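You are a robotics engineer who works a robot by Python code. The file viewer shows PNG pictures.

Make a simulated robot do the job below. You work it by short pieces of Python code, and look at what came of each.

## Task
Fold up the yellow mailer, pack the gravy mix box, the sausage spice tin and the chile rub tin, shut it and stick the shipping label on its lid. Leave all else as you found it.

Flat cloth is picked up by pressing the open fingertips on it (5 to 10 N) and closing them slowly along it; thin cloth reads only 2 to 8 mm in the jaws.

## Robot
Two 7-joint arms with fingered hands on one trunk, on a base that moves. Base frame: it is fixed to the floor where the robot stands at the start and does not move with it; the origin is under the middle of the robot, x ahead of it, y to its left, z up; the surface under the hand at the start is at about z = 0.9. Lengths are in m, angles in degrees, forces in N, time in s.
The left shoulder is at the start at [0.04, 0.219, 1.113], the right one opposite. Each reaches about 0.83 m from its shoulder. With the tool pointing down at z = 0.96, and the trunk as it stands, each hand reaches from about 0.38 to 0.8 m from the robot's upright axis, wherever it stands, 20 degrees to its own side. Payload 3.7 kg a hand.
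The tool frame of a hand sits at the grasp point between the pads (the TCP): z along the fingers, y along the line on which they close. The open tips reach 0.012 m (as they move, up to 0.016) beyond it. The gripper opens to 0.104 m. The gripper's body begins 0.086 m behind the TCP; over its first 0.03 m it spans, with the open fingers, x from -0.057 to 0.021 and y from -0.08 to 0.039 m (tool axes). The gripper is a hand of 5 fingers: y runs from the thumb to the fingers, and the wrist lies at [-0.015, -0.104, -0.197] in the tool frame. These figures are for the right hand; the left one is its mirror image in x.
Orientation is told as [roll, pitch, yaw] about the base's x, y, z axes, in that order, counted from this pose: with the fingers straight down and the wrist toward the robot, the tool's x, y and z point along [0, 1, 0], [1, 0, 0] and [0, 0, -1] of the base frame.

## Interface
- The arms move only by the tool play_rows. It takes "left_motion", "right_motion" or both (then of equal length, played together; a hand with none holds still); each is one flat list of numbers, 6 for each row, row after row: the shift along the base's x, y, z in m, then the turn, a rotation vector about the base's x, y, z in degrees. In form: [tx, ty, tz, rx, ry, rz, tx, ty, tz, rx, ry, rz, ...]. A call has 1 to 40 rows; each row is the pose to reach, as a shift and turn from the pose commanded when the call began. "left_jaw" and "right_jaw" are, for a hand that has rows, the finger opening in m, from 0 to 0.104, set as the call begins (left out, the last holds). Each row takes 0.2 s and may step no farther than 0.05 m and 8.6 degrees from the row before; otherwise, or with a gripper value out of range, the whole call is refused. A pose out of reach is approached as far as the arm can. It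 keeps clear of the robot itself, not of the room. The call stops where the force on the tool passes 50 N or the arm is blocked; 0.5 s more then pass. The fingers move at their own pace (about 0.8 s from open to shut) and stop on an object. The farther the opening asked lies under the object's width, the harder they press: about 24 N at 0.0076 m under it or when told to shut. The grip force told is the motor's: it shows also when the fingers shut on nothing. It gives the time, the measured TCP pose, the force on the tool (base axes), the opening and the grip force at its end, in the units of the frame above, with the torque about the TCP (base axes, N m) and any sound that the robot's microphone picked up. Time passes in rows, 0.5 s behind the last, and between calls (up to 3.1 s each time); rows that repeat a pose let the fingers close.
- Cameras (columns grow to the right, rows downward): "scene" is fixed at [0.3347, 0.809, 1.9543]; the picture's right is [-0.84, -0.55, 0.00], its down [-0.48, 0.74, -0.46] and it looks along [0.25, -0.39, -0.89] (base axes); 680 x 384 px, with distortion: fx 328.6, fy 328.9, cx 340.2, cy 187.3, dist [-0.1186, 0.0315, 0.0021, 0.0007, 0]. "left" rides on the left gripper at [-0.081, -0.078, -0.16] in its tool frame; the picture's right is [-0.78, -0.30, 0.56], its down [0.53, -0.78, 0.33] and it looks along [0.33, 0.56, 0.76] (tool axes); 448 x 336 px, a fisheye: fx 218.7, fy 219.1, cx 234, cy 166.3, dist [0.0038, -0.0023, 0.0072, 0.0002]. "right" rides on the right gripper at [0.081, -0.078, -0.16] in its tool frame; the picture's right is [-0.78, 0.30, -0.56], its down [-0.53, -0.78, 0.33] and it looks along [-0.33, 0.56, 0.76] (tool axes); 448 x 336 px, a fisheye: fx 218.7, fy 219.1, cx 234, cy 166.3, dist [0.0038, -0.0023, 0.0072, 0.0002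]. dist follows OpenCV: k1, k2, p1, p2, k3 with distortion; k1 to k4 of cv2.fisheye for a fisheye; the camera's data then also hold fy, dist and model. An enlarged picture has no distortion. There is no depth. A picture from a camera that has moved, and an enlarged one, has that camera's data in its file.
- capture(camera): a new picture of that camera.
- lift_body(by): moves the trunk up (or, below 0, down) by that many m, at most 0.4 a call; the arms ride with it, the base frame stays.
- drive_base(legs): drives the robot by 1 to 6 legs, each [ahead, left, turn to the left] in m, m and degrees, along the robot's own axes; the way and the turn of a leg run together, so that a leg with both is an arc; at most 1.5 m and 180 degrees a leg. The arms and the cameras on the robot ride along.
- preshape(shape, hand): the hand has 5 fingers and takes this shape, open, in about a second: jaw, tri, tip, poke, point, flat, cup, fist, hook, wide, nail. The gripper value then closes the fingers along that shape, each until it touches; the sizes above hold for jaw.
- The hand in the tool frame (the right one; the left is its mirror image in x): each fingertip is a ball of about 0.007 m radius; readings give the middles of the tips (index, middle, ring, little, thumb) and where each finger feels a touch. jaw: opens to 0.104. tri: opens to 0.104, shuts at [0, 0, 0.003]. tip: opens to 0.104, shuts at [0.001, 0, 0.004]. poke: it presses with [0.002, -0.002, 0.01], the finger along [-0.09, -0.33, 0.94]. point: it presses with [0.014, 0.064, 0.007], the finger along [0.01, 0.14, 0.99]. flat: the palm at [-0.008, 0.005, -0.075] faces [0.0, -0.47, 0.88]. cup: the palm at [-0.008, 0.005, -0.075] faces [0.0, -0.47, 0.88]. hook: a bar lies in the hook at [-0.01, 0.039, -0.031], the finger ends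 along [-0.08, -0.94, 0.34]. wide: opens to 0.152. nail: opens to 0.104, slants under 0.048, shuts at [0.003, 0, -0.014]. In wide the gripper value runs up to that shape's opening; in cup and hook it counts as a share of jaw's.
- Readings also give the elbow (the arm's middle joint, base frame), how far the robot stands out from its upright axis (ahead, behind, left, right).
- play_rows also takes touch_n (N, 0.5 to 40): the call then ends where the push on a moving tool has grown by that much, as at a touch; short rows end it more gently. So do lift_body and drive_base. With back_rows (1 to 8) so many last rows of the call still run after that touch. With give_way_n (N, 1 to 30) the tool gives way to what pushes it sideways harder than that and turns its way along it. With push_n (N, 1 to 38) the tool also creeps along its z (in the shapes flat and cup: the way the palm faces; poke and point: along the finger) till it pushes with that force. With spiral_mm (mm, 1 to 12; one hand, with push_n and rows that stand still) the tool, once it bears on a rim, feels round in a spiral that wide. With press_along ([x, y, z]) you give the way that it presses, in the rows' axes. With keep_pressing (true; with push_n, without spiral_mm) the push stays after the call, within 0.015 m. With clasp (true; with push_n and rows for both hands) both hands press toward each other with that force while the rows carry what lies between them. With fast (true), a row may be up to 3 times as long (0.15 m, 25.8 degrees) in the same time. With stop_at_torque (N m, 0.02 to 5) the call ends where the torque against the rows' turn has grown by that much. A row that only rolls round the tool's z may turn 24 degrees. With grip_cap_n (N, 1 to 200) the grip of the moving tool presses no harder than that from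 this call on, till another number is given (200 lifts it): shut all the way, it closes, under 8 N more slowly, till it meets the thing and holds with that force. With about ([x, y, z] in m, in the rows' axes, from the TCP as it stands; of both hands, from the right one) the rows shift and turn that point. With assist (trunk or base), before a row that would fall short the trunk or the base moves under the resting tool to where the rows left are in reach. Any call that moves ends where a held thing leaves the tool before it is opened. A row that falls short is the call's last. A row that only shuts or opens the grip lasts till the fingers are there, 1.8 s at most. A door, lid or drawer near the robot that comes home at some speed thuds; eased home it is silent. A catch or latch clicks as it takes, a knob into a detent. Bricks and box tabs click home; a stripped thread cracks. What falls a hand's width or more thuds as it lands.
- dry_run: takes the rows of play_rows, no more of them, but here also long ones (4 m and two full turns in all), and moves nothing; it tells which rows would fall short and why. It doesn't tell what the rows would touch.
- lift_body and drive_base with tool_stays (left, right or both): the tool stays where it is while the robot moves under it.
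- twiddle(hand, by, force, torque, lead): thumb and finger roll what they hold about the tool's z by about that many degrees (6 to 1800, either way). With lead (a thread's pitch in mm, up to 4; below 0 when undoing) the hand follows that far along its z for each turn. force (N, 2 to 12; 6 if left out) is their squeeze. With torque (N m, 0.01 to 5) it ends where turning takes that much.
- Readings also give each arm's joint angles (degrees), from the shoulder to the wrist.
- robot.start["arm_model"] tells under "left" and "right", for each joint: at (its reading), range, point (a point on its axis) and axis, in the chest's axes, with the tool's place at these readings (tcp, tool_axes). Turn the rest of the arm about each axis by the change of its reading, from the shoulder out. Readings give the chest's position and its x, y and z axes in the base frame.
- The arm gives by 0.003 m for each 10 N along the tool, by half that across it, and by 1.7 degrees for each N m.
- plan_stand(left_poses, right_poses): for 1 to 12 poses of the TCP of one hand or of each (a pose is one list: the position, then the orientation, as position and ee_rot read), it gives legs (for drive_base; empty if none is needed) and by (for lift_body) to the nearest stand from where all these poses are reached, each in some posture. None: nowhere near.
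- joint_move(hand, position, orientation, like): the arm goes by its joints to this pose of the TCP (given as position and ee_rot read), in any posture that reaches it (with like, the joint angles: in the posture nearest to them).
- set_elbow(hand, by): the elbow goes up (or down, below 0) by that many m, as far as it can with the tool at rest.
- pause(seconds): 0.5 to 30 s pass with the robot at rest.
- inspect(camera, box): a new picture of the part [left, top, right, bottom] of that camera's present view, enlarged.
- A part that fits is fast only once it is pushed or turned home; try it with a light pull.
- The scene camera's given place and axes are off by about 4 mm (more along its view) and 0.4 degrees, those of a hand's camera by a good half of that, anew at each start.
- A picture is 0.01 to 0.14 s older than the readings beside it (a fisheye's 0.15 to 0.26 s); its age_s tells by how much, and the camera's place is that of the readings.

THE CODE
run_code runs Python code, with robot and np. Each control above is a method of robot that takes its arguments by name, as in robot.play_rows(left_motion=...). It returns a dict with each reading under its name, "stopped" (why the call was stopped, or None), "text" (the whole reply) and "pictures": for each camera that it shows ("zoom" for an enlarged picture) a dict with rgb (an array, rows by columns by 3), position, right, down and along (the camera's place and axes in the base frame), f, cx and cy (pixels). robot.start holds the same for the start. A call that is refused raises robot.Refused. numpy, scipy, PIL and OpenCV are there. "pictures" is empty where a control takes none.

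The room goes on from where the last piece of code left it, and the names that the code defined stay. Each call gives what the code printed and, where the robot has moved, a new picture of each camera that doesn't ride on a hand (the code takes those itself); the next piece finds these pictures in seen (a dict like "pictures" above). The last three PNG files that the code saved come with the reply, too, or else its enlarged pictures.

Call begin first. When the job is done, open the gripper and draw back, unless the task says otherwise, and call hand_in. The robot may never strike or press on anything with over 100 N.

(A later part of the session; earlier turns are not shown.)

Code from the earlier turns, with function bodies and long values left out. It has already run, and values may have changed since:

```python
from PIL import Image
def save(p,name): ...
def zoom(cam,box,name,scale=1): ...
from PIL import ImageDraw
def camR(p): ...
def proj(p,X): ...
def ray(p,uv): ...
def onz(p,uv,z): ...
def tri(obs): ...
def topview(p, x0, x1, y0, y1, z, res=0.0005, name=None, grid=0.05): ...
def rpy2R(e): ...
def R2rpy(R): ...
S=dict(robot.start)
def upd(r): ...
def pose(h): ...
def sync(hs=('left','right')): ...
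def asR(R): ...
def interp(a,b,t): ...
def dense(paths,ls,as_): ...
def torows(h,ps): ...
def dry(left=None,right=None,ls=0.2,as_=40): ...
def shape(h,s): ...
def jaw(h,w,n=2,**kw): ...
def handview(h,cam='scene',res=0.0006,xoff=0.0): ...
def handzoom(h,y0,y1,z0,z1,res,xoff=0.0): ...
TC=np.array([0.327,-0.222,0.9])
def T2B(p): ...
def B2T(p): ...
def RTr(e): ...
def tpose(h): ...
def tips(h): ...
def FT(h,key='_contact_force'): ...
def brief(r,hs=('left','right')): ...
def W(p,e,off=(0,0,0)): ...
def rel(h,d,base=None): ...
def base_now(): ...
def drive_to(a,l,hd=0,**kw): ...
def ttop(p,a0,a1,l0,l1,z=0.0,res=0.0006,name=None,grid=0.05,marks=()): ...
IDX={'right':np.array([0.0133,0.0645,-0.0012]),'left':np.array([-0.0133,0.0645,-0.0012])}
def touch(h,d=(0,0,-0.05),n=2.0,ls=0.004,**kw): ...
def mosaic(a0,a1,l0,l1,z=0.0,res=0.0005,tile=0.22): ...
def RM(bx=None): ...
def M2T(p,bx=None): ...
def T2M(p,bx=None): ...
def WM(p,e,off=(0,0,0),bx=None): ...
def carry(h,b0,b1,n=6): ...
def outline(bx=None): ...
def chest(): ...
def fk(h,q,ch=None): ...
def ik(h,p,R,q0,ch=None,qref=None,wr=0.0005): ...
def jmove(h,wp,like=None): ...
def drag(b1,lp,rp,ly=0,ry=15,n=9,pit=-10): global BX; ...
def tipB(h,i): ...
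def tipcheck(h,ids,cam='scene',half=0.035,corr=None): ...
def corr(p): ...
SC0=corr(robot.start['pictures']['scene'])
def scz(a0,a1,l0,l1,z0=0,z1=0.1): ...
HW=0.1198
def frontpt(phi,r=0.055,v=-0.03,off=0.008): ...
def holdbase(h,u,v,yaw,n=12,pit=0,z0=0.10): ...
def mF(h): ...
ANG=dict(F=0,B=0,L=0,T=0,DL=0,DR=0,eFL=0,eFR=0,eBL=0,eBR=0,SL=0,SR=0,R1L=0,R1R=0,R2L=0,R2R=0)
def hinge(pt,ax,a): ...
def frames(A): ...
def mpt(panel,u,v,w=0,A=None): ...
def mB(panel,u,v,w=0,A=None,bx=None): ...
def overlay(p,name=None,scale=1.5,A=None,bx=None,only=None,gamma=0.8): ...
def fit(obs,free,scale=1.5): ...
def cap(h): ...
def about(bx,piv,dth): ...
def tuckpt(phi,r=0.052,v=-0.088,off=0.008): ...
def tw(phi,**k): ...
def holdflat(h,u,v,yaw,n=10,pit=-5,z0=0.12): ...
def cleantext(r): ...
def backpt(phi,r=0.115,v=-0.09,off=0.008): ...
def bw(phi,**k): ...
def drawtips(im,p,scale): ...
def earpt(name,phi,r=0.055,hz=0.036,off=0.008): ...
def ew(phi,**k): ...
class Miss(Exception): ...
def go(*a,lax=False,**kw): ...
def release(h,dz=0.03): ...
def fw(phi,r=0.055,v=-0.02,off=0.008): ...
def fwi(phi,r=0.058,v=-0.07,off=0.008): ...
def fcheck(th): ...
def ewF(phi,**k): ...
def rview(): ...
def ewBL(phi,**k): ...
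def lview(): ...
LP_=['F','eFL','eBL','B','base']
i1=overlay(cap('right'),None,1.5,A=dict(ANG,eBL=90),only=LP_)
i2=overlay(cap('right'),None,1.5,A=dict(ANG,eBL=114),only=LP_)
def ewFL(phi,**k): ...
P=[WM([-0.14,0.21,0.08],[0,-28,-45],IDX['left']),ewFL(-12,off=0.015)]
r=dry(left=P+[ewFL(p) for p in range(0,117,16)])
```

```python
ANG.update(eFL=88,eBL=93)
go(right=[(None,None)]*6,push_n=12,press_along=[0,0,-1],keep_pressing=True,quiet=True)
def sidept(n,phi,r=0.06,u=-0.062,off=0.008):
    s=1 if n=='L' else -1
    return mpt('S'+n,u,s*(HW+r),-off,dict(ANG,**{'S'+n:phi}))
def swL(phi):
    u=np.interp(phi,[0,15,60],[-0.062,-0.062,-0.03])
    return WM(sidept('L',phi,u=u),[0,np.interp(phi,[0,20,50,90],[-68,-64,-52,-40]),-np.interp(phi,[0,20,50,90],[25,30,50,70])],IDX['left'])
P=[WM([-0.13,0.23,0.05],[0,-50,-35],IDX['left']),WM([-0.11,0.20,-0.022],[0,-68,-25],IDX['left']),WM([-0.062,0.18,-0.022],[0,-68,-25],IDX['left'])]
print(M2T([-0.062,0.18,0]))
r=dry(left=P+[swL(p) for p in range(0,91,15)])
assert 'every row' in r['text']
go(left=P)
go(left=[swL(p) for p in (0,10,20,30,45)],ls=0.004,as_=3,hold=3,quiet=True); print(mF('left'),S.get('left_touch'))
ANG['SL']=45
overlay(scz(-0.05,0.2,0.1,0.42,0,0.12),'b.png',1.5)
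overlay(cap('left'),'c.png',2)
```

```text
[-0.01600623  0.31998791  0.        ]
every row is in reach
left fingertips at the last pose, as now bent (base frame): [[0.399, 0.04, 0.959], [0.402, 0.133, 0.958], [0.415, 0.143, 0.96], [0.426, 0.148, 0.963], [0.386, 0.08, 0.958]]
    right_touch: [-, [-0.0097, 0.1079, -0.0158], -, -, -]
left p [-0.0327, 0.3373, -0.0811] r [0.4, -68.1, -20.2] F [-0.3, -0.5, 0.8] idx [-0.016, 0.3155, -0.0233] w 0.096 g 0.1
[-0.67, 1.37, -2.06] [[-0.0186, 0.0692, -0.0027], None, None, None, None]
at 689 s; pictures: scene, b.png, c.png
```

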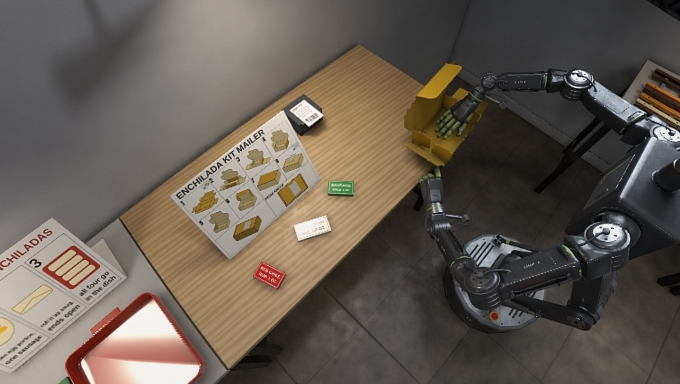

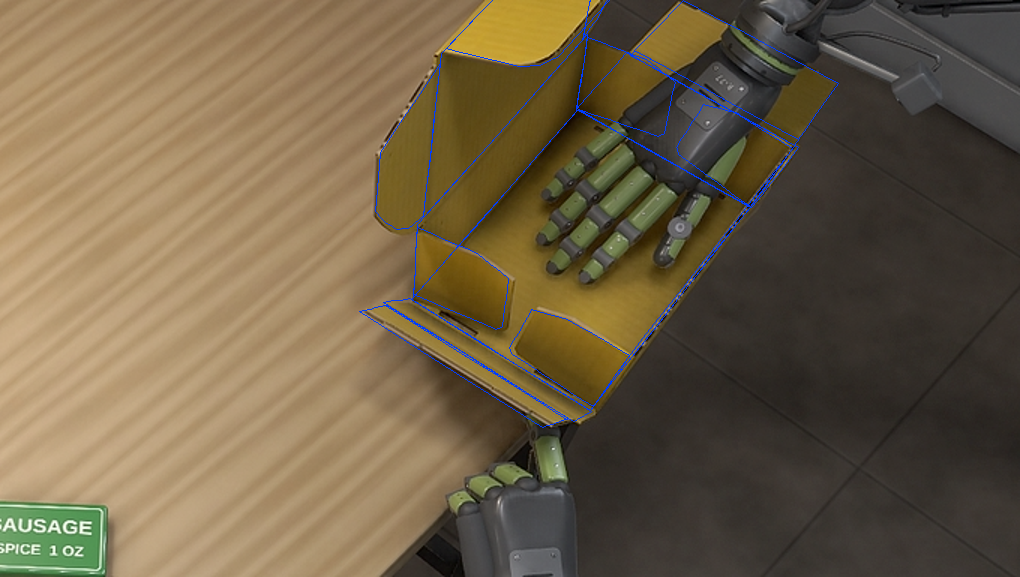

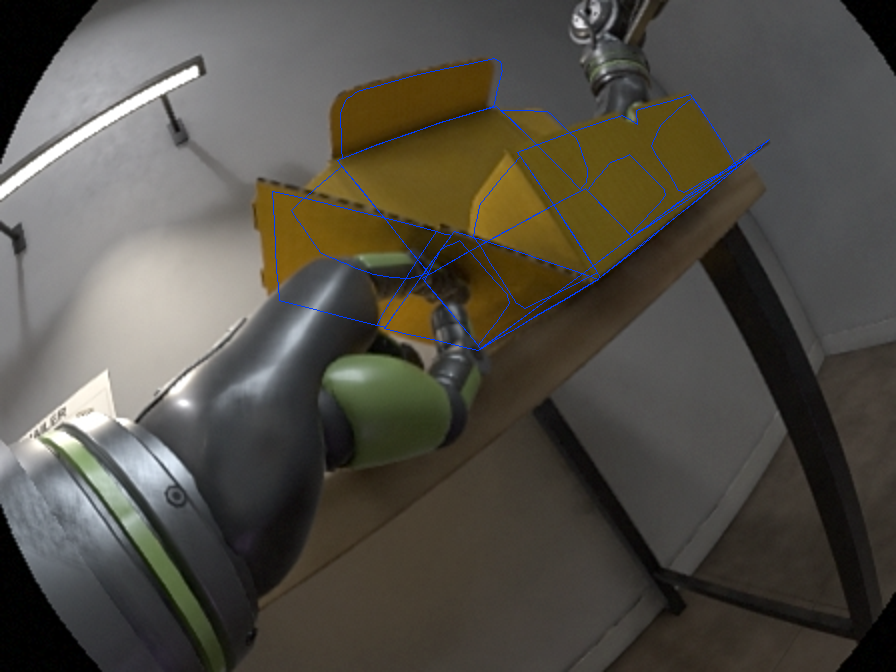

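```python
go(left=[swL(p) for p in (55,65,75,82,88)],ls=0.003,as_=3,hold=3,quiet=True); print(mF('left'),S.get('left_touch'),T2M(tips('left')[0]).round(4))
upd(robot.pause(seconds=8)); print(mF('left'))
ANG['SL']=88
overlay(scz(-0.05,0.2,0.1,0.35,0,0.16),'b.png',1.5)
pr=cap('right'); overlay(pr,'c.png',2)
overlay(cap('left'),'a.png',2)
```

```text
[-0.53, 6.94, 0.93] [[-0.0193, 0.0666, 0.0066], None, None, None, None] [-0.0323  0.1351  0.0594]
[-0.81, 5.77, 0.29]
at 701 s; pictures: scene, b.png, c.png, a.png
```

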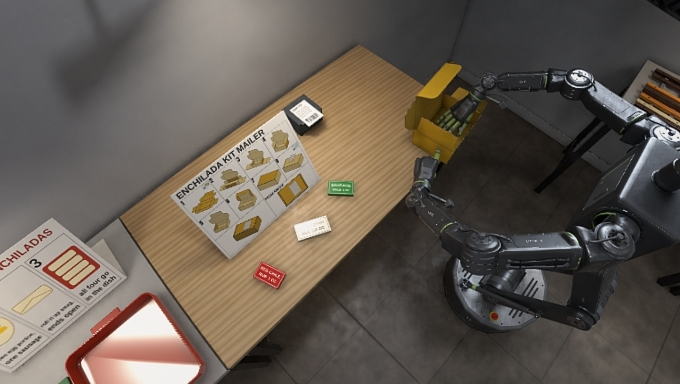

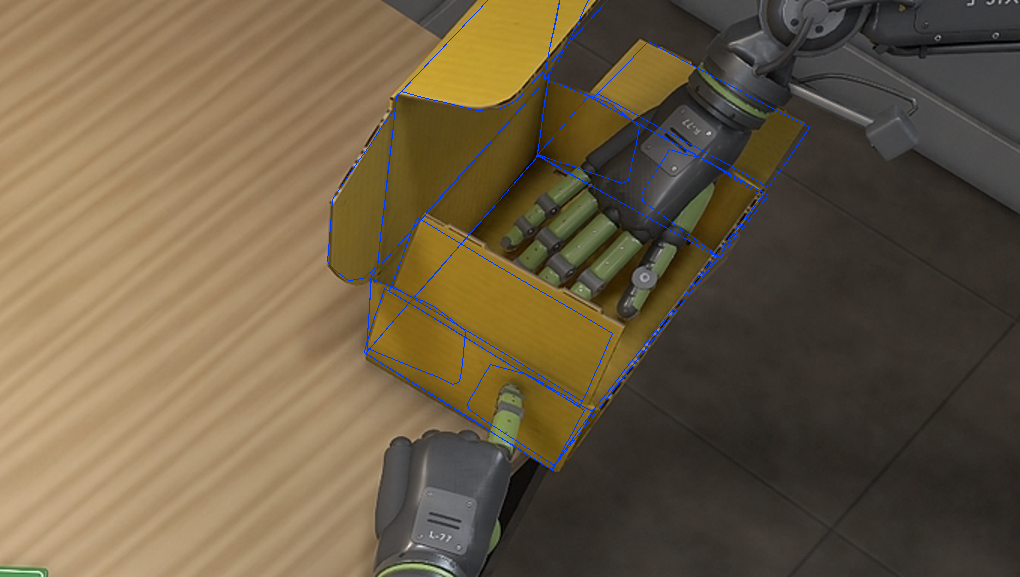

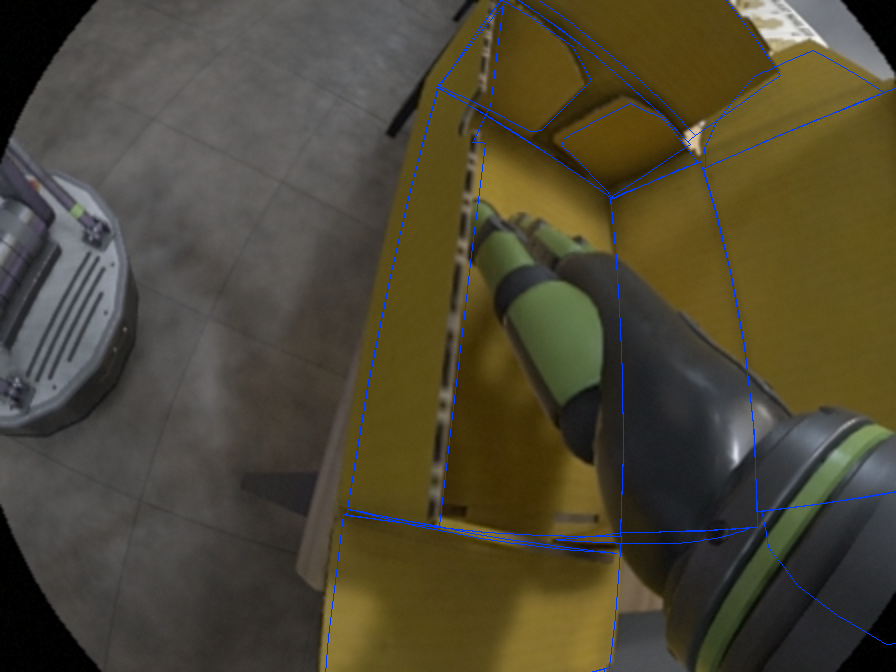

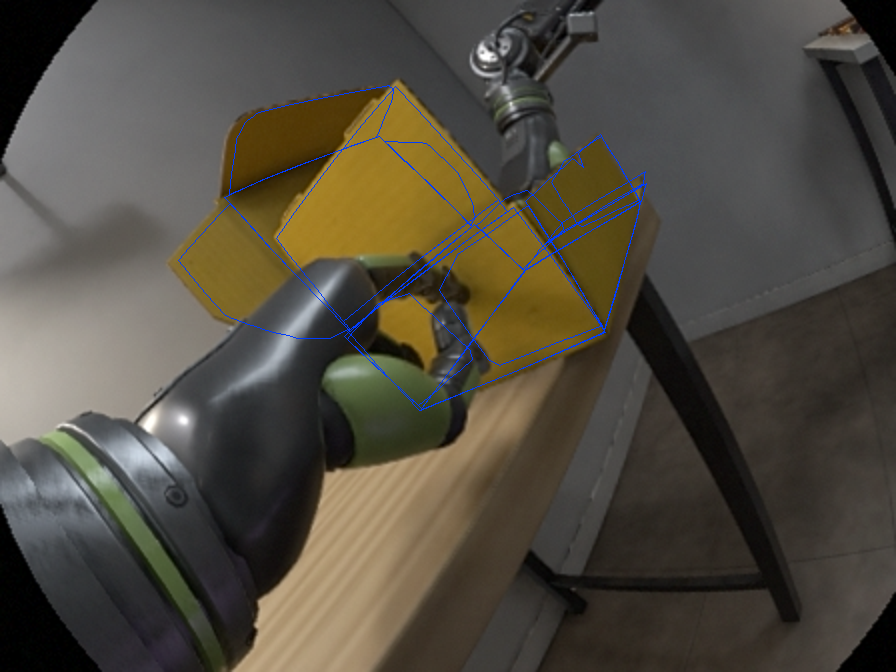

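```python
ANG['SL']=90; DV={'L':0.004,'R':0.0}
def innerpt(n,rho,r=0.058,u=-0.01,off=0.008,S_=90):
    s=1 if n=='L' else -1
    return mpt('R2'+n,u,s*(0.2043+r),-off,dict(ANG,**{'S'+n:S_,'R1'+n:rho/2,'R2'+n:rho/2}))+[0,s*DV[n],0]
def iwL(rho,**k): return WM(innerpt('L',rho,**k),[0,np.interp(rho,[0,45,100],[-40,-22,0]),-75],IDX['left'])
P=[WM([-0.028,0.139,0.07],[0,-40,-72],IDX['left']),WM([-0.02,0.140,0.10],[0,-40,-75],IDX['left']),iwL(-5)]
r=dry(left=P+[iwL(p) for p in range(0,111,20)])
assert 'every row' in r['text']
go(left=P,ls=0.005,hold=3,quiet=True); print(mF('left'))
for seg in([5,15,30,45],[60,75,90]):
    go(left=[iwL(p) for p in seg],ls=0.003,as_=3,hold=3,quiet=True); print(seg[-1],mF('left'),S.get('left_touch'),T2M(tips('left')[0]).round(4))
ANG.update(R1L=45,R2L=45)
overlay(scz(-0.05,0.2,0.1,0.35,0,0.16),'b.png',1.5)
pr=robot.inspect(camera='right',box=[190,0,400,150])['pictures']['zoom']; save(pr,'c.png')
overlay(cap('left'),'a.png',2)
```

```text
every row is in reach
left fingertips at the last pose, as now bent (base frame): [[0.412, -0.029, 0.979], [0.425, 0.044, 1.036], [0.439, 0.049, 1.042], [0.451, 0.051, 1.046], [0.403, 0.003, 1.006]]
[0.02, 0.14, -0.16]
45 [-0.35, 1.66, 1.07] [[-0.018, 0.0699, 0.0047], None, None, None, None] [-0.012   0.085   0.1306]
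90 [0.49, 0.67, 2.1] [[-0.0134, 0.0628, 0.0053], None, None, None, None] [-0.0121  0.0635  0.0904]
at 714 s; pictures: scene, b.png, c.png, a.png
```

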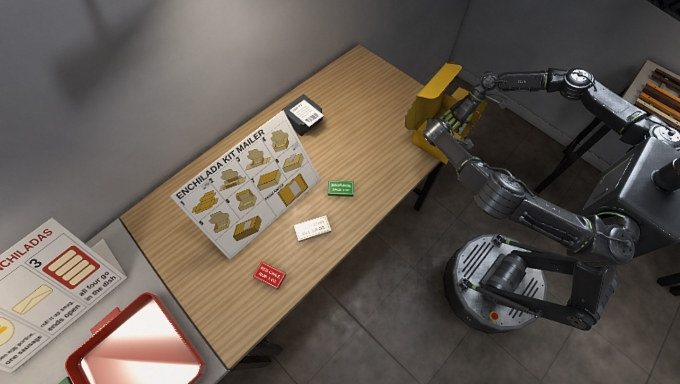

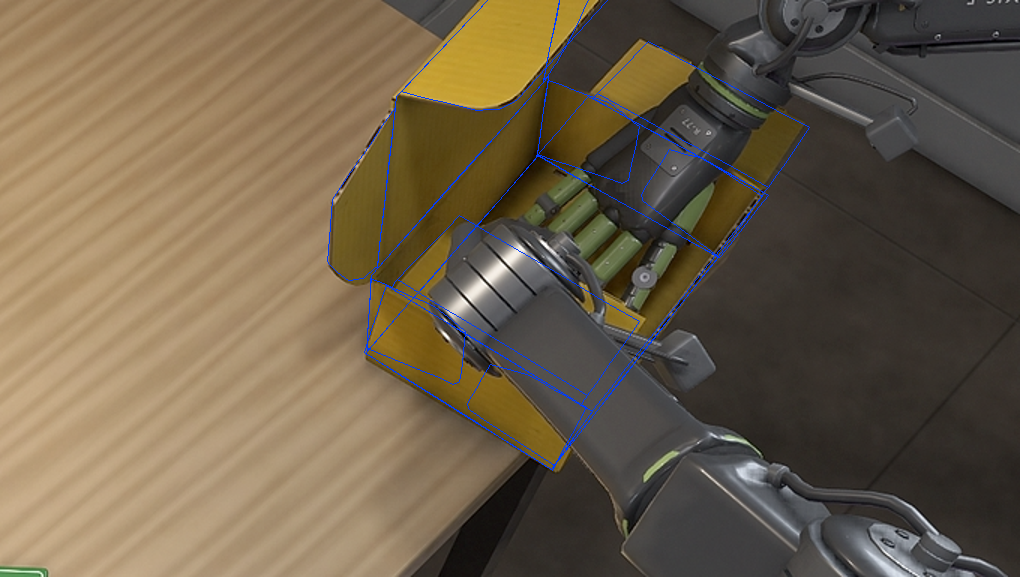

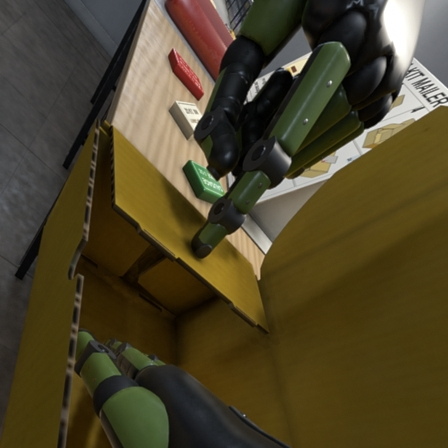

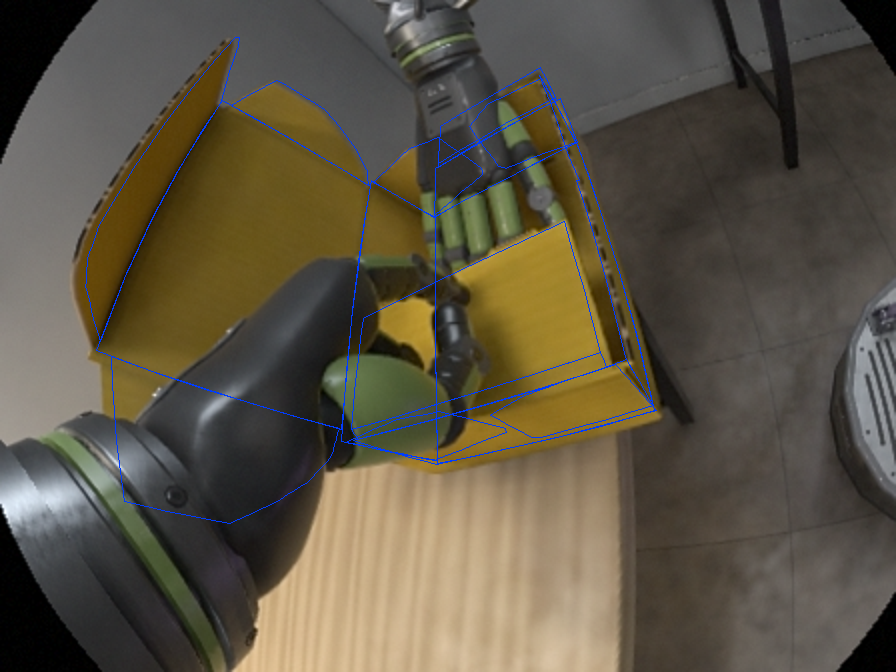

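```python
def iwL(rho,**k): return WM(innerpt('L',rho,**k),[0,np.interp(rho,[0,45,90,115],[-40,-22,-4,25]),-75],IDX['left'])
r=dry(left=[iwL(p) for p in (100,110,120)])
assert 'every row' in r['text']
go(left=[iwL(p) for p in (100,110,120)],ls=0.003,as_=2,hold=3,quiet=True); print(mF('left'),S.get('left_touch'),T2M(tips('left')[0]).round(4))
upd(robot.pause(seconds=8)); print(mF('left'))
ANG.update(R1L=60,R2L=60)
pr=robot.inspect(camera='right',box=[190,0,400,150])['pictures']['zoom']; overlay(pr,'c.png',1.5,only=['SL','R1L','R2L','F'])
overlay(cap('left'),'a.png',2,only=['SL','R1L','R2L','F'])
```

```text
every row is in reach
left fingertips at the last pose, as now bent (base frame): [[0.412, -0.024, 0.959], [0.43, 0.018, 1.04], [0.445, 0.02, 1.047], [0.457, 0.02, 1.051], [0.405, -0.007, 0.998]]
[0.42, -0.08, 1.79] [[-0.0125, 0.0617, 0.0056], None, None, None, None] [-0.0112  0.0615  0.0611]
[-0.12, -0.38, 1.41]
at 726 s; pictures: scene, c.png, a.png
```

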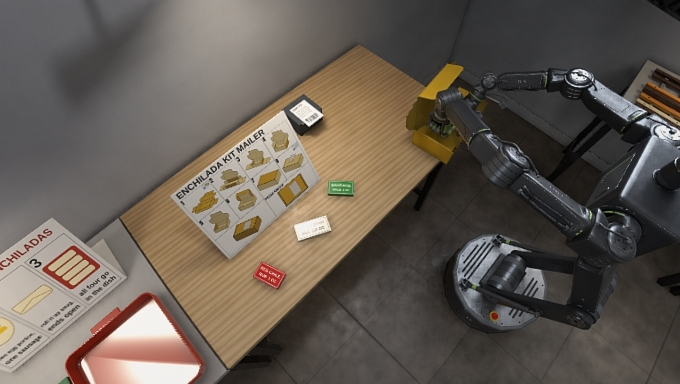

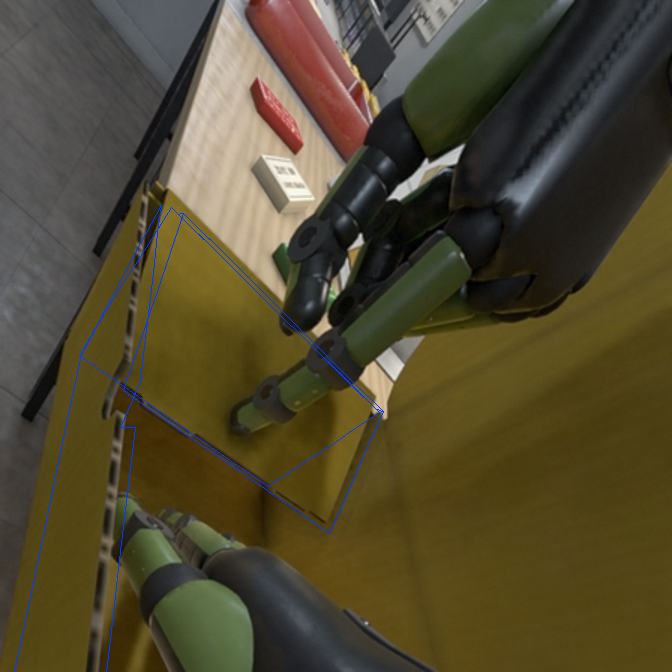

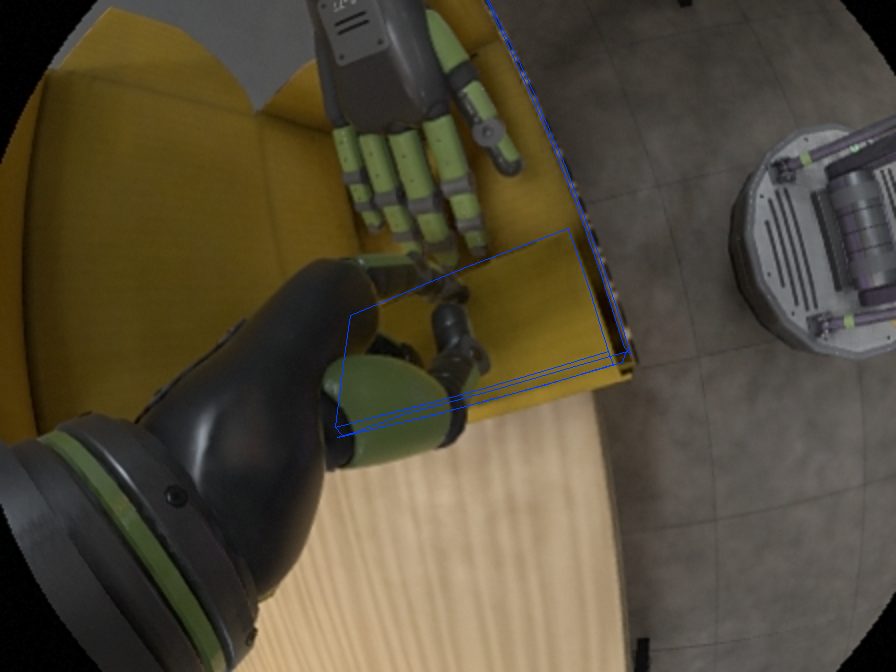

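```python
go(left=[rel('left',(0,0.0,0.05)),WM([-0.03,0.11,0.19],[0,0,-75],IDX['left'])],ls=0.01,quiet=True)
shape('left','jaw'); sync(['left'])
def pinchwp(n,rho,tv=0.0105,u=-0.012,r=None,dz=0,dv=0):
    s=1 if n=='L' else -1
    r=np.interp(rho,[90,130,180],[0.057,0.056,0.050]) if r is None else r
    f=innerpt(n,rho,r=r,u=u); t=np.array([u,s*(HW+DV[n]+tv),np.interp(rho,[90,120,140,160,180],[0.058,0.052,0.044,0.033,0.029])])
    pit=-np.degrees(np.arctan2(f[2]-t[2],abs(t[1]-f[1]))); w=np.linalg.norm(f-t)-0.014
    return WM((f+t)/2+[0,s*dv,dz],[0,pit,-s*88],(0,0,0.003)),float(w),pit
for rho in range(90,181,10): print(rho,np.round(pinchwp('L',rho)[1:],4),innerpt('L',rho).round(3))
r=dry(left=[pinchwp('L',90,dz=0.06,dv=0.02)[0]]+[pinchwp('L',p)[0] for p in range(90,181,15)])
ANG.update(SL=78,R1L=40,R2L=40)
pr=robot.inspect(camera='right',box=[190,0,400,150])['pictures']['zoom']; overlay(pr,'c.png',1.5,only=['SL','R1L','R2L','F'])
overlay(cap('left'),'a.png',2,only=['SL','R1L','R2L','F'])
```

```text
90 [  0.0659 -24.9128] [-0.01   0.061  0.092]
100 [  0.0634 -19.0277] [-0.01   0.06   0.081]
110 [  0.06   -13.2047] [-0.01   0.061  0.07 ]
120 [ 0.0559 -7.4047] [-0.01   0.064  0.06 ]
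130 [ 0.051  -3.3434] [-0.01   0.068  0.051]
140 [ 0.0444 -0.2522] [-0.01   0.074  0.042]
150 [0.037  0.4576] [-0.01   0.081  0.034]
160 [ 0.0288 -0.5508] [-0.01   0.09   0.028]
170 [0.0203 1.2094] [-0.01   0.099  0.024]
180 [0.0115 0.674 ] [-0.01   0.109  0.021]
every row is in reach
left fingertips at the last pose, as now bent (base frame): [[0.406, -0.027, 0.929], [0.423, -0.025, 0.927], [0.44, -0.026, 0.93], [0.456, -0.022, 0.947], [0.421, 0.09, 0.93]]
at 730 s; pictures: scene, c.png, a.png
```

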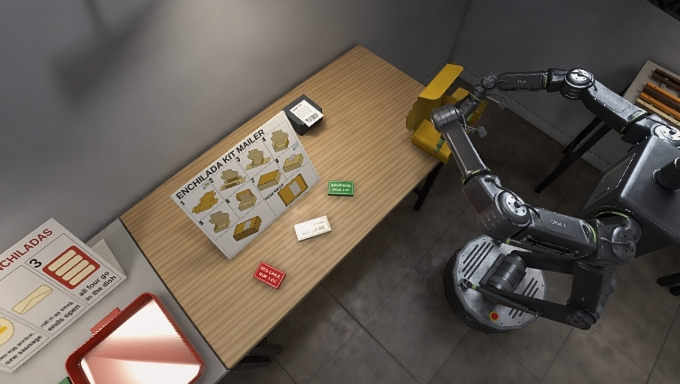

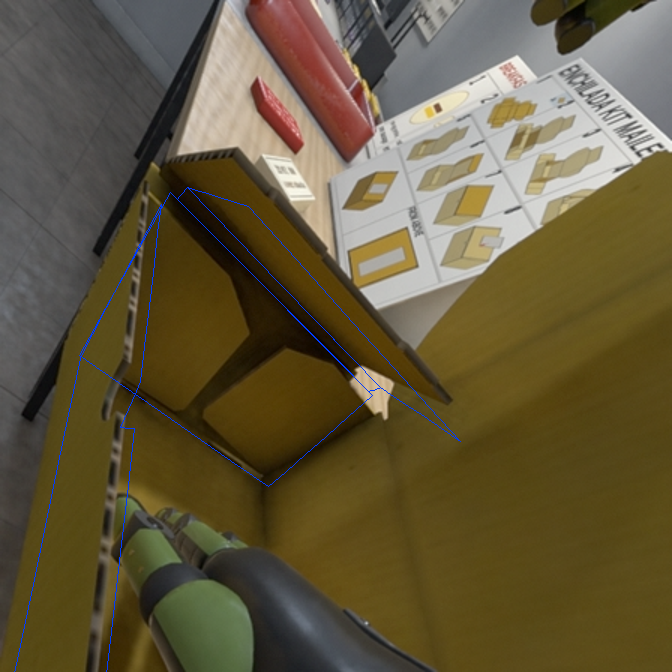

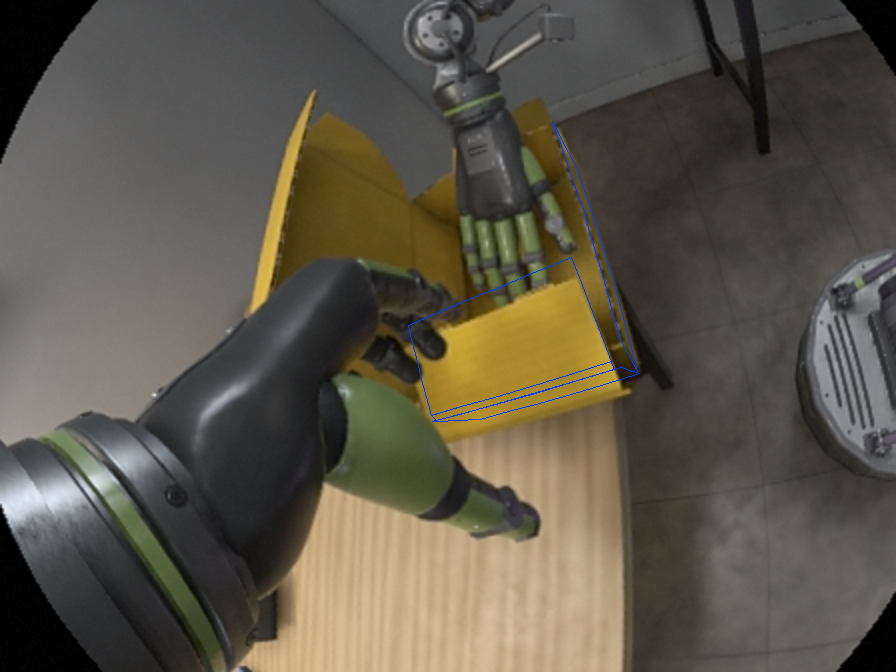

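```python
wp,w,_=pinchwp('L',90,dz=0.075,dv=0.035)
go(left=[wp],left_jaw=w,hold=3,grip_cap_n=10,quiet=True)
go(left=[pinchwp('L',90,dz=0.025,dv=0.032)[0],pinchwp('L',90,dz=0.005,dv=0.02)[0],pinchwp('L',90)[0]],ls=0.004,hold=3,quiet=True)
def rep(h): print(S[h+'_gripper_width'],S[h+'_finger_force'],mF(h),T2M(tips(h)[[0,1,2,4]])[:,1:].round(3).tolist(),[i for i,t in enumerate(S.get(h+'_touch') or []) if t is not None] )
_upd=upd
def upd(r):
    for h in('left','right'):
        S.pop(h+'_touch',None)
    return _upd(r)
rep('left')
for rho in (105,118,128,137):
    wp,w,_=pinchwp('L',rho); go(left=[wp],left_jaw=w,ls=0.004,as_=2.5,hold=3,quiet=True); print(rho,end=' '); rep('left')
ANG.update(SL=90,R1L=68,R2L=68)
pr=robot.inspect(camera='right',box=[190,0,400,150])['pictures']['zoom']; overlay(pr,'c.png',1.5,only=['SL','R1L','R2L','F'])
overlay(cap('left'),'a.png',2,only=['SL','R1L','R2L','F'])
```

```text
0.0662 0.0 [-0.14, 0.6, 0.82] [[0.059, 0.091], [0.061, 0.091], [0.062, 0.095], [0.134, 0.057]] [4]
105 0.0561 0.3 [0.23, 0.76, 1.24] [[0.063, 0.074], [0.064, 0.074], [0.071, 0.075], [0.133, 0.054]] [1]
118 0.0565 0.0 [0.04, -0.48, 1.34] [[0.064, 0.063], [0.066, 0.062], [0.066, 0.067], [0.136, 0.053]] [1]
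128 0.0466 0.3 [0.28, 0.44, 1.48] [[0.071, 0.052], [0.072, 0.052], [0.077, 0.055], [0.133, 0.049]] [1, 2, 4]
137 0.0467 0.0 [-0.36, -0.93, 1.85] [[0.07, 0.047], [0.072, 0.047], [0.077, 0.051], [0.133, 0.048]] [1, 2]
at 745 s; pictures: scene, c.png, a.png
```

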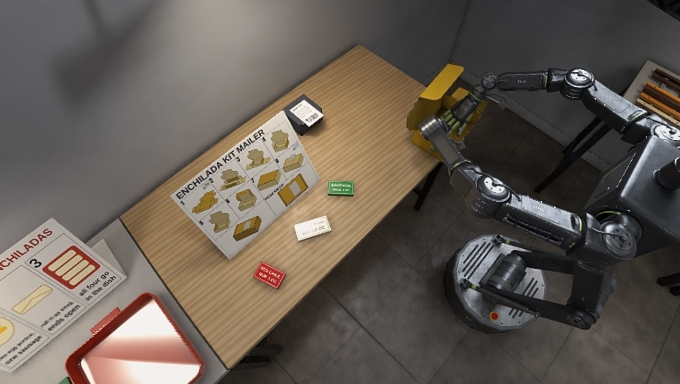

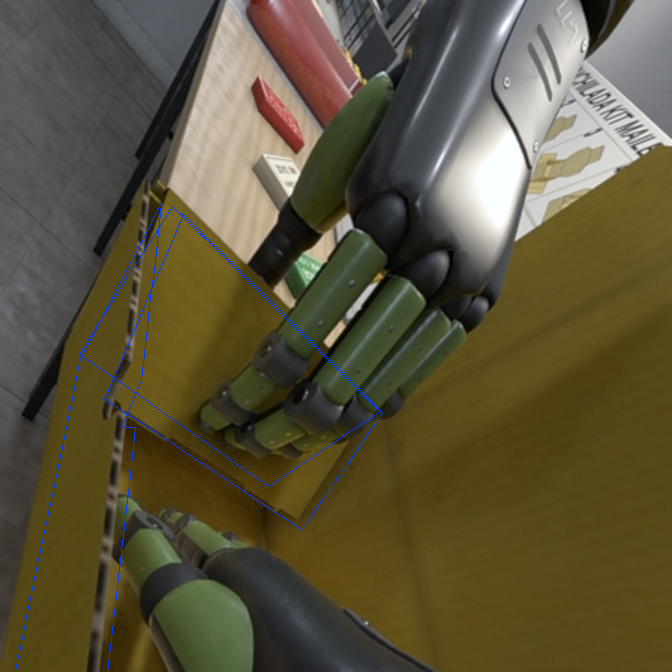

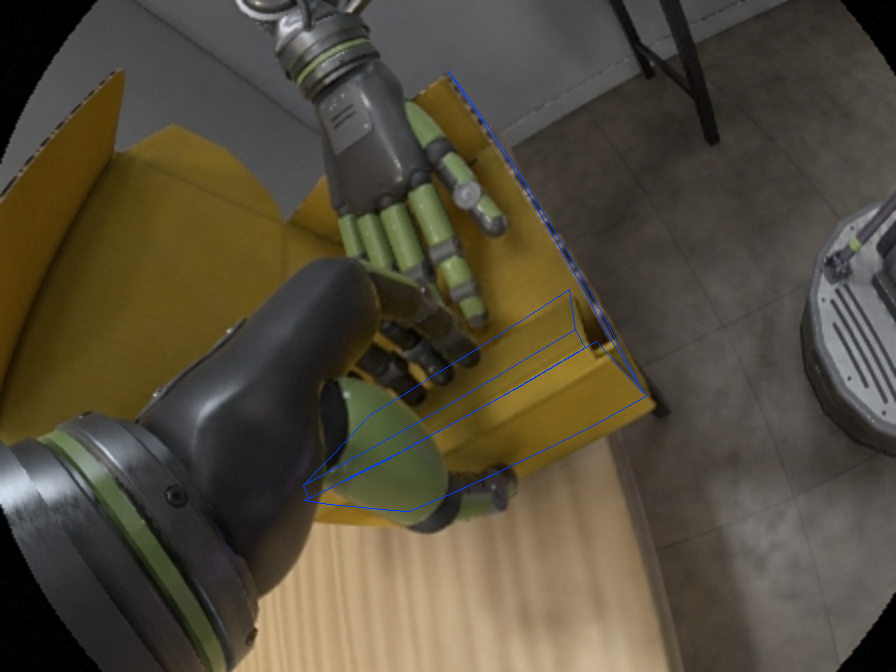

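```python
for rho in (147,156,164,172,180):
    wp,w,_=pinchwp('L',rho); r=go(left=[wp],left_jaw=w,ls=0.004,as_=2.5,hold=3,quiet=True); print(rho,end=' '); rep('left'); print(cleantext(r)[:0], [l for l in r['text'].split('\n') if 'sound' in l or 'click' in l])
ANG.update(SL=90,R1L=90,R2L=90)
pr=robot.inspect(camera='right',box=[190,20,400,170])['pictures']['zoom']; overlay(pr,'c.png',1.5,only=[])
overlay(cap('left'),'a.png',2,only=[])
```

```text
147 0.0379 1.9 [-0.23, 0.59, 2.46] [[0.081, 0.04], [0.082, 0.041], [0.085, 0.046], [0.133, 0.041]] [0, 1, 2, 4]
 []
156 0.0332 2.1 [-0.68, 1.36, 4.14] [[0.089, 0.036], [0.088, 0.036], [0.091, 0.04], [0.133, 0.036]] [0, 1, 2, 4]
 []
164 0.029 10.1 [0.07, 0.49, 2.62] [[0.094, 0.032], [0.093, 0.032], [0.095, 0.036], [0.132, 0.034]] [0, 1, 2, 4]
 []
172 0.0278 10.0 [1.19, -1.78, 4.23] [[0.096, 0.031], [0.096, 0.032], [0.097, 0.036], [0.133, 0.034]] [0, 1, 2, 4]
 []
180 0.0269 10.1 [0.25, -4.92, 4.24] [[0.096, 0.03], [0.096, 0.032], [0.097, 0.034], [0.131, 0.033]] [0, 1, 2, 4]
 []
at 751 s; pictures: scene, c.png, a.png
```

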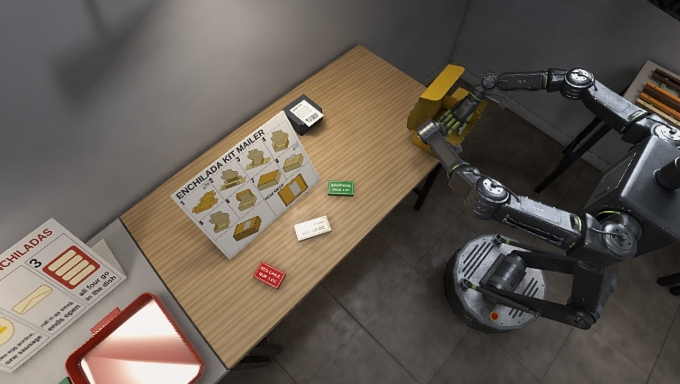

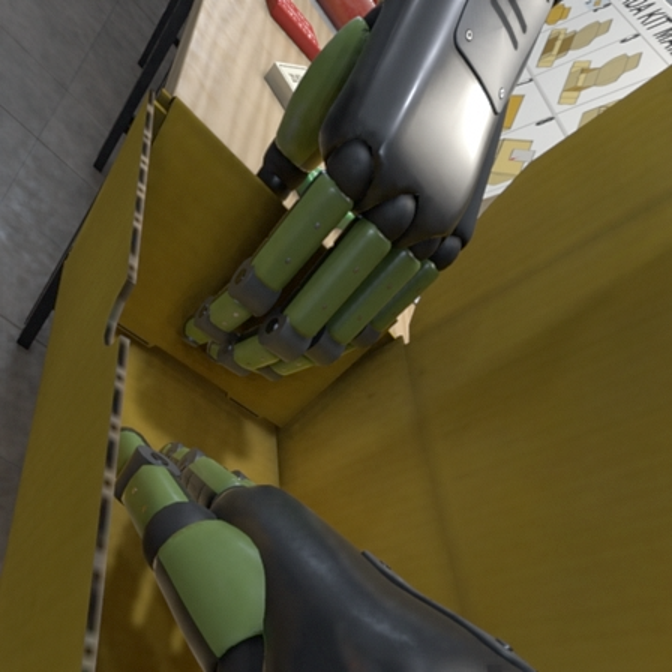

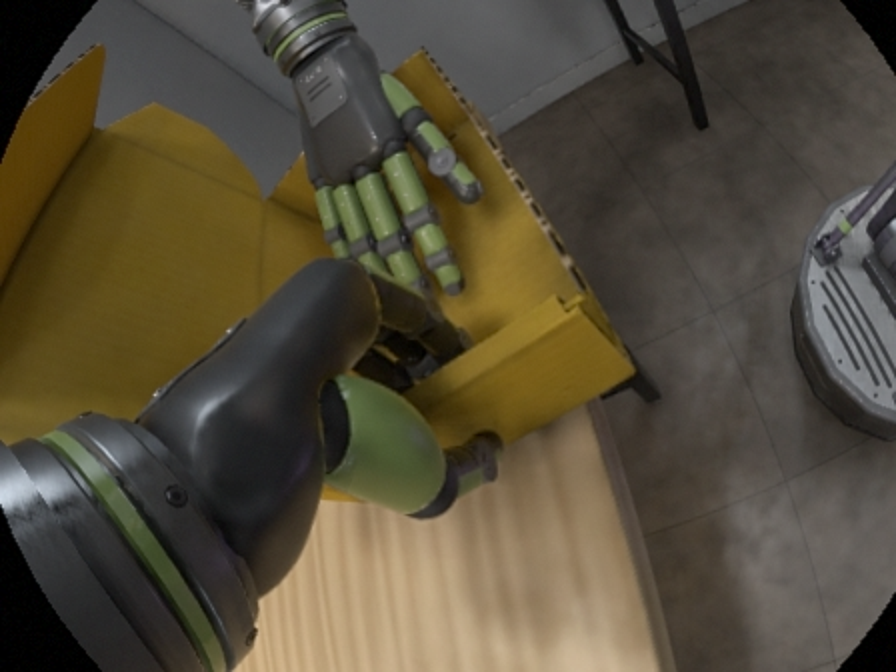

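```python
def zsave(cam,box,name,scale=1.5,gamma=0.6):
    p=robot.inspect(camera=cam,box=box)['pictures']['zoom']
    if cam=='scene': p=corr(p)
    overlay(p,name,scale,only=[],gamma=gamma); return p
def zat(cam,X,half,name,scale=1.5,gamma=0.6,only=()):
    p0=SC0 if cam=='scene' else cap(cam); uv=proj(p0,X)[0]; W_,H_=(680,384) if cam=='scene' else (448,336)
    box=[int(max(0,uv[0]-half)),int(max(0,uv[1]-half*0.75)),int(min(W_,uv[0]+half)),int(min(H_,uv[1]+half*0.75))]
    p=robot.inspect(camera=cam,box=box)['pictures']['zoom']
    if cam=='scene': p=corr(p)
    overlay(p,name,scale,only=list(only),gamma=gamma); return p
zat('right',T2B(M2T([0,0.11,0.02])),55,'a.png',2)
zat('left',T2B(M2T([-0.065,0.115,0.06])),50,'b.png',1.5)
zat('scene',T2B(M2T([0.03,0.115,0.06])),35,'c.png',1.5)
```

```text
at 751 s; pictures: a.png, b.png, c.png
```

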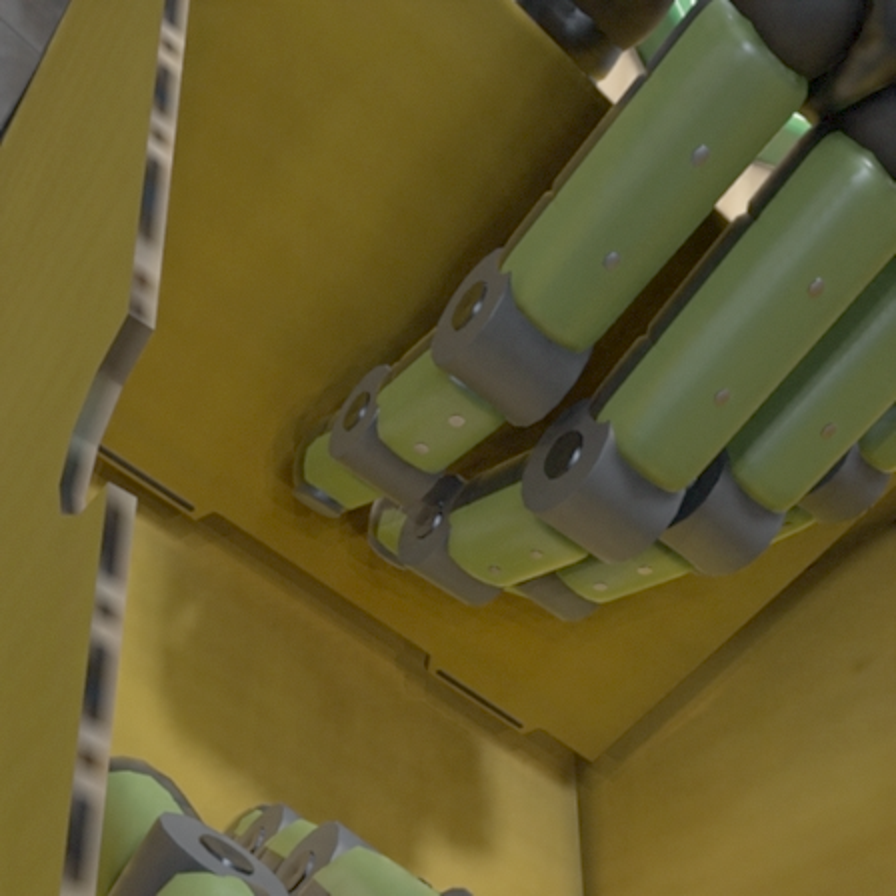

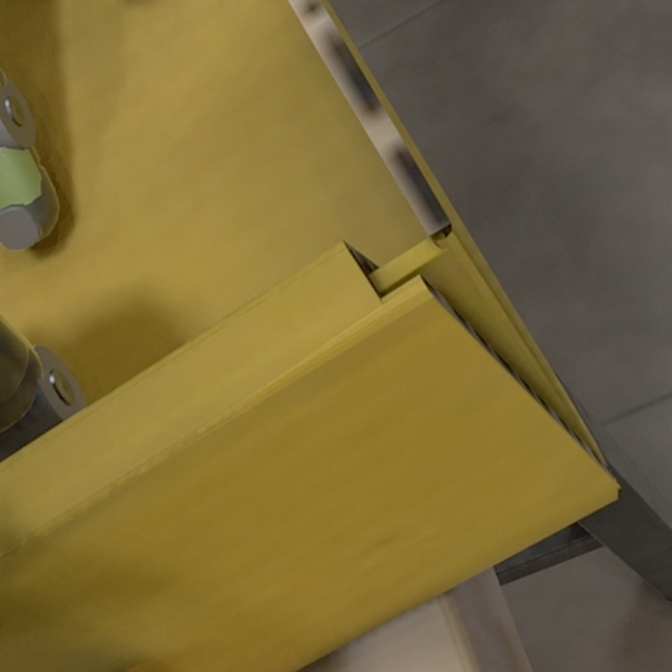

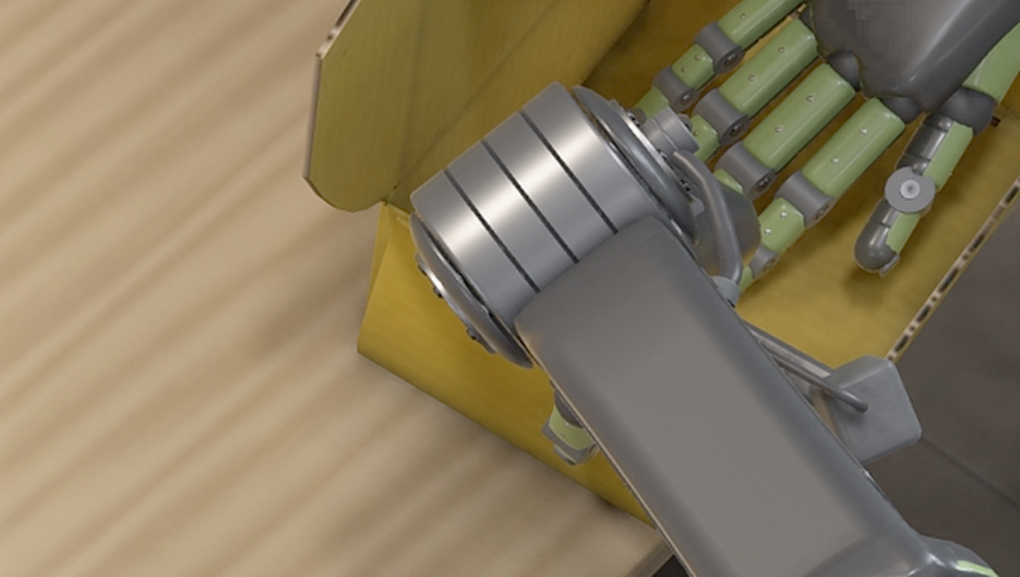

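```python
wp,w,_=pinchwp('L',180,dz=0.003,dv=-0.002)
r=go(left=[wp],left_jaw=0.006,ls=0.002,hold=8,grip_cap_n=17,quiet=True); rep('left'); print(cleantext(r))
zat('right',T2B(M2T([0,0.11,0.02])),55,'a.png',1.5)
```

```text
0.0222 17.3 [1.16, -2.87, 1.05] [[0.099, 0.031], [0.099, 0.031], [0.1, 0.035], [0.132, 0.033]] [0, 1, 2, 4]
left_touch: [[-0.0063, 0.0139, 0.0048], [0.0117, 0.0138, 0.0056], [0.0281, 0.0147, 0.0006], -, [0.0003, -0.0094, 0.0014]] | right_touch: [-, [-0.0112, 0.1057, -0.0156], -, -, -]
at 753 s; pictures: scene, a.png
```

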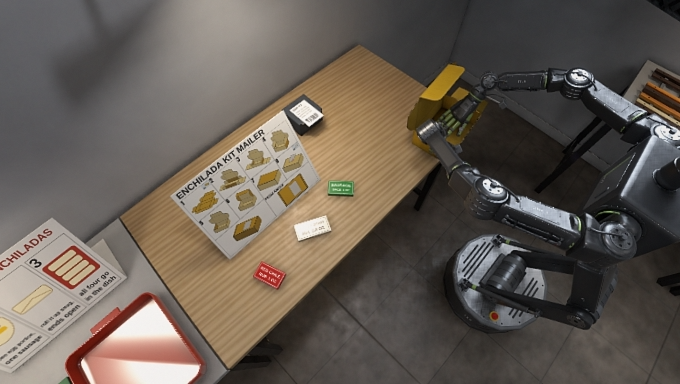

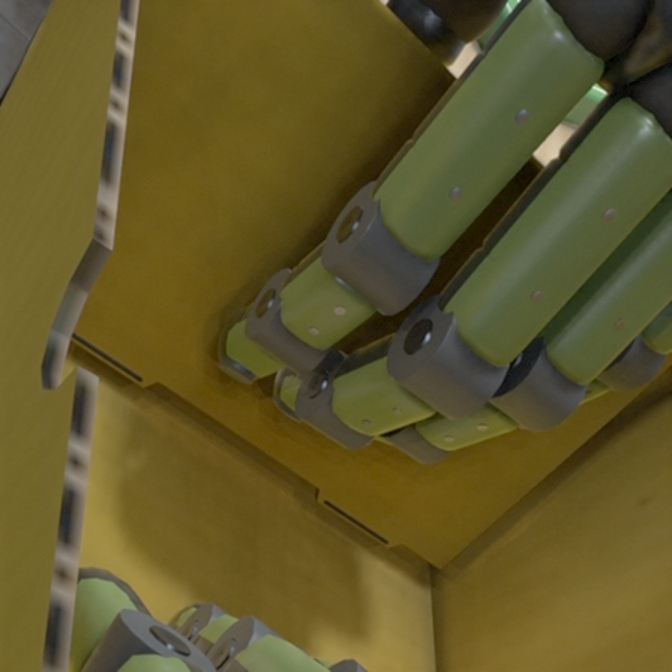

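```python
pz=zat('right',T2B(M2T([0.04,0.10,0.01])),28,'a.png',2,gamma=0.5)
def onM(p,uv,z,scale): return T2M(B2T(onz(p,np.array(uv,float)/scale-0.5,TC[2]+z))).round(4)
pz2=zat('right',T2B(M2T([-0.04,-0.115,0.0])),70,'b.png',1.5,gamma=0.5)
print(pz['rgb'].shape,pz2['rgb'].shape)
im=Image.open('a.png'); d=ImageDraw.Draw(im)
for v in (0.09,0.10,0.11):
    L=T2B(M2T([[u,v,0.002] for u in np.linspace(-0.02,0.08,8)])); q=(proj(pz,L)+.5)*2; d.line([tuple(x) for x in q],fill=(0,0,255)); d.text(tuple(q[-1]),str(v),fill=(0,0,255))
im.save('a.png')
```

```text
(448, 448, 3) (448, 448, 3)
at 753 s; pictures: b.png, a.png
```

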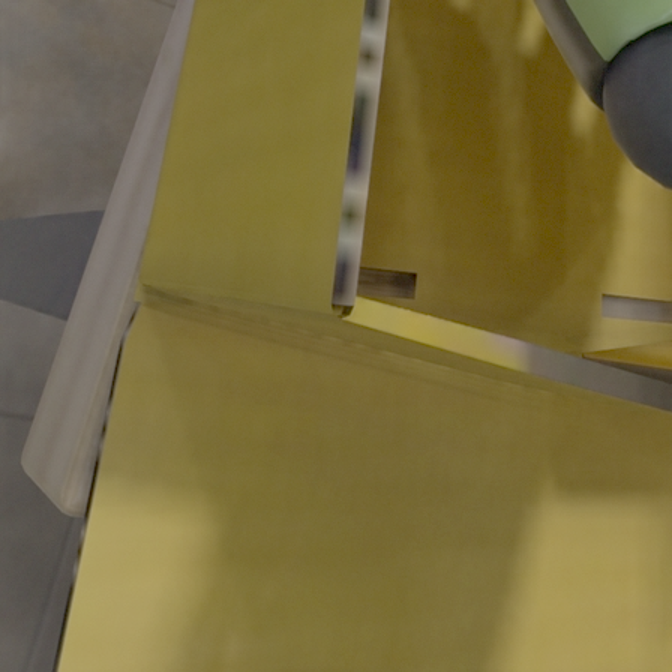

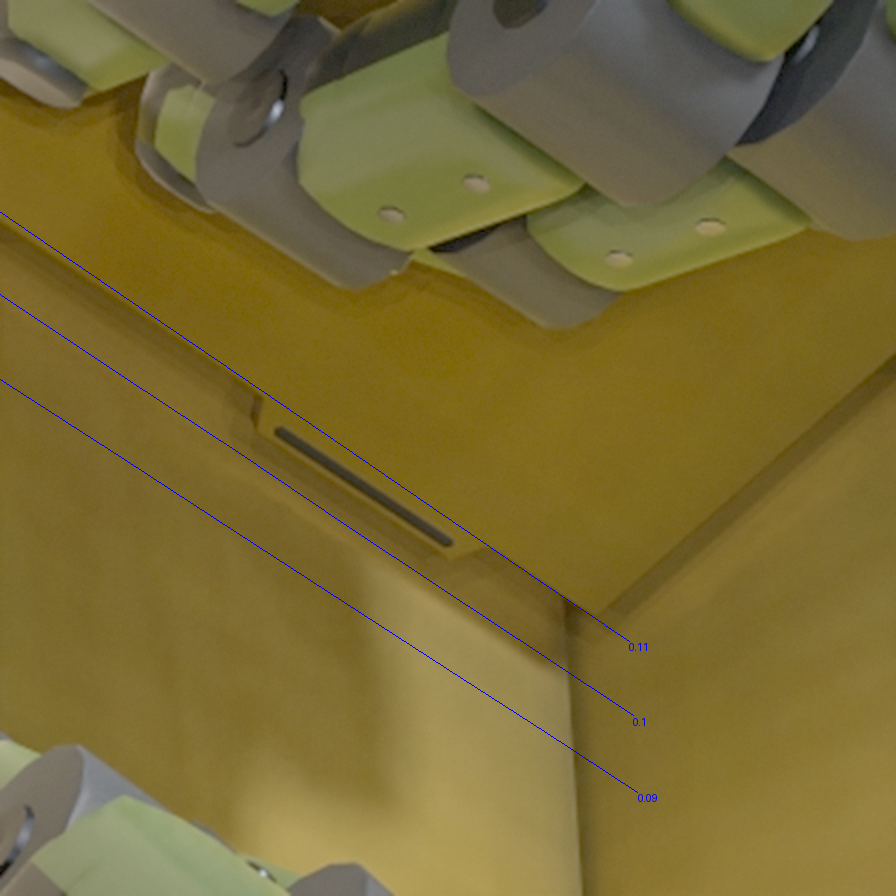

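```python
pa=zat('left',T2B(M2T([-0.07,0.12,0.075])),22,'a.png',1.5,gamma=0.6)
pb=zat('right',T2B(M2T([-0.07,0.118,0.07])),20,'b.png',1.5,gamma=0.5)
pc=zat('right',T2B(M2T([0.07,0.118,0.07])),22,'c.png',1.5,gamma=0.5)
```

```text
at 753 s; pictures: a.png, b.png, c.png
```

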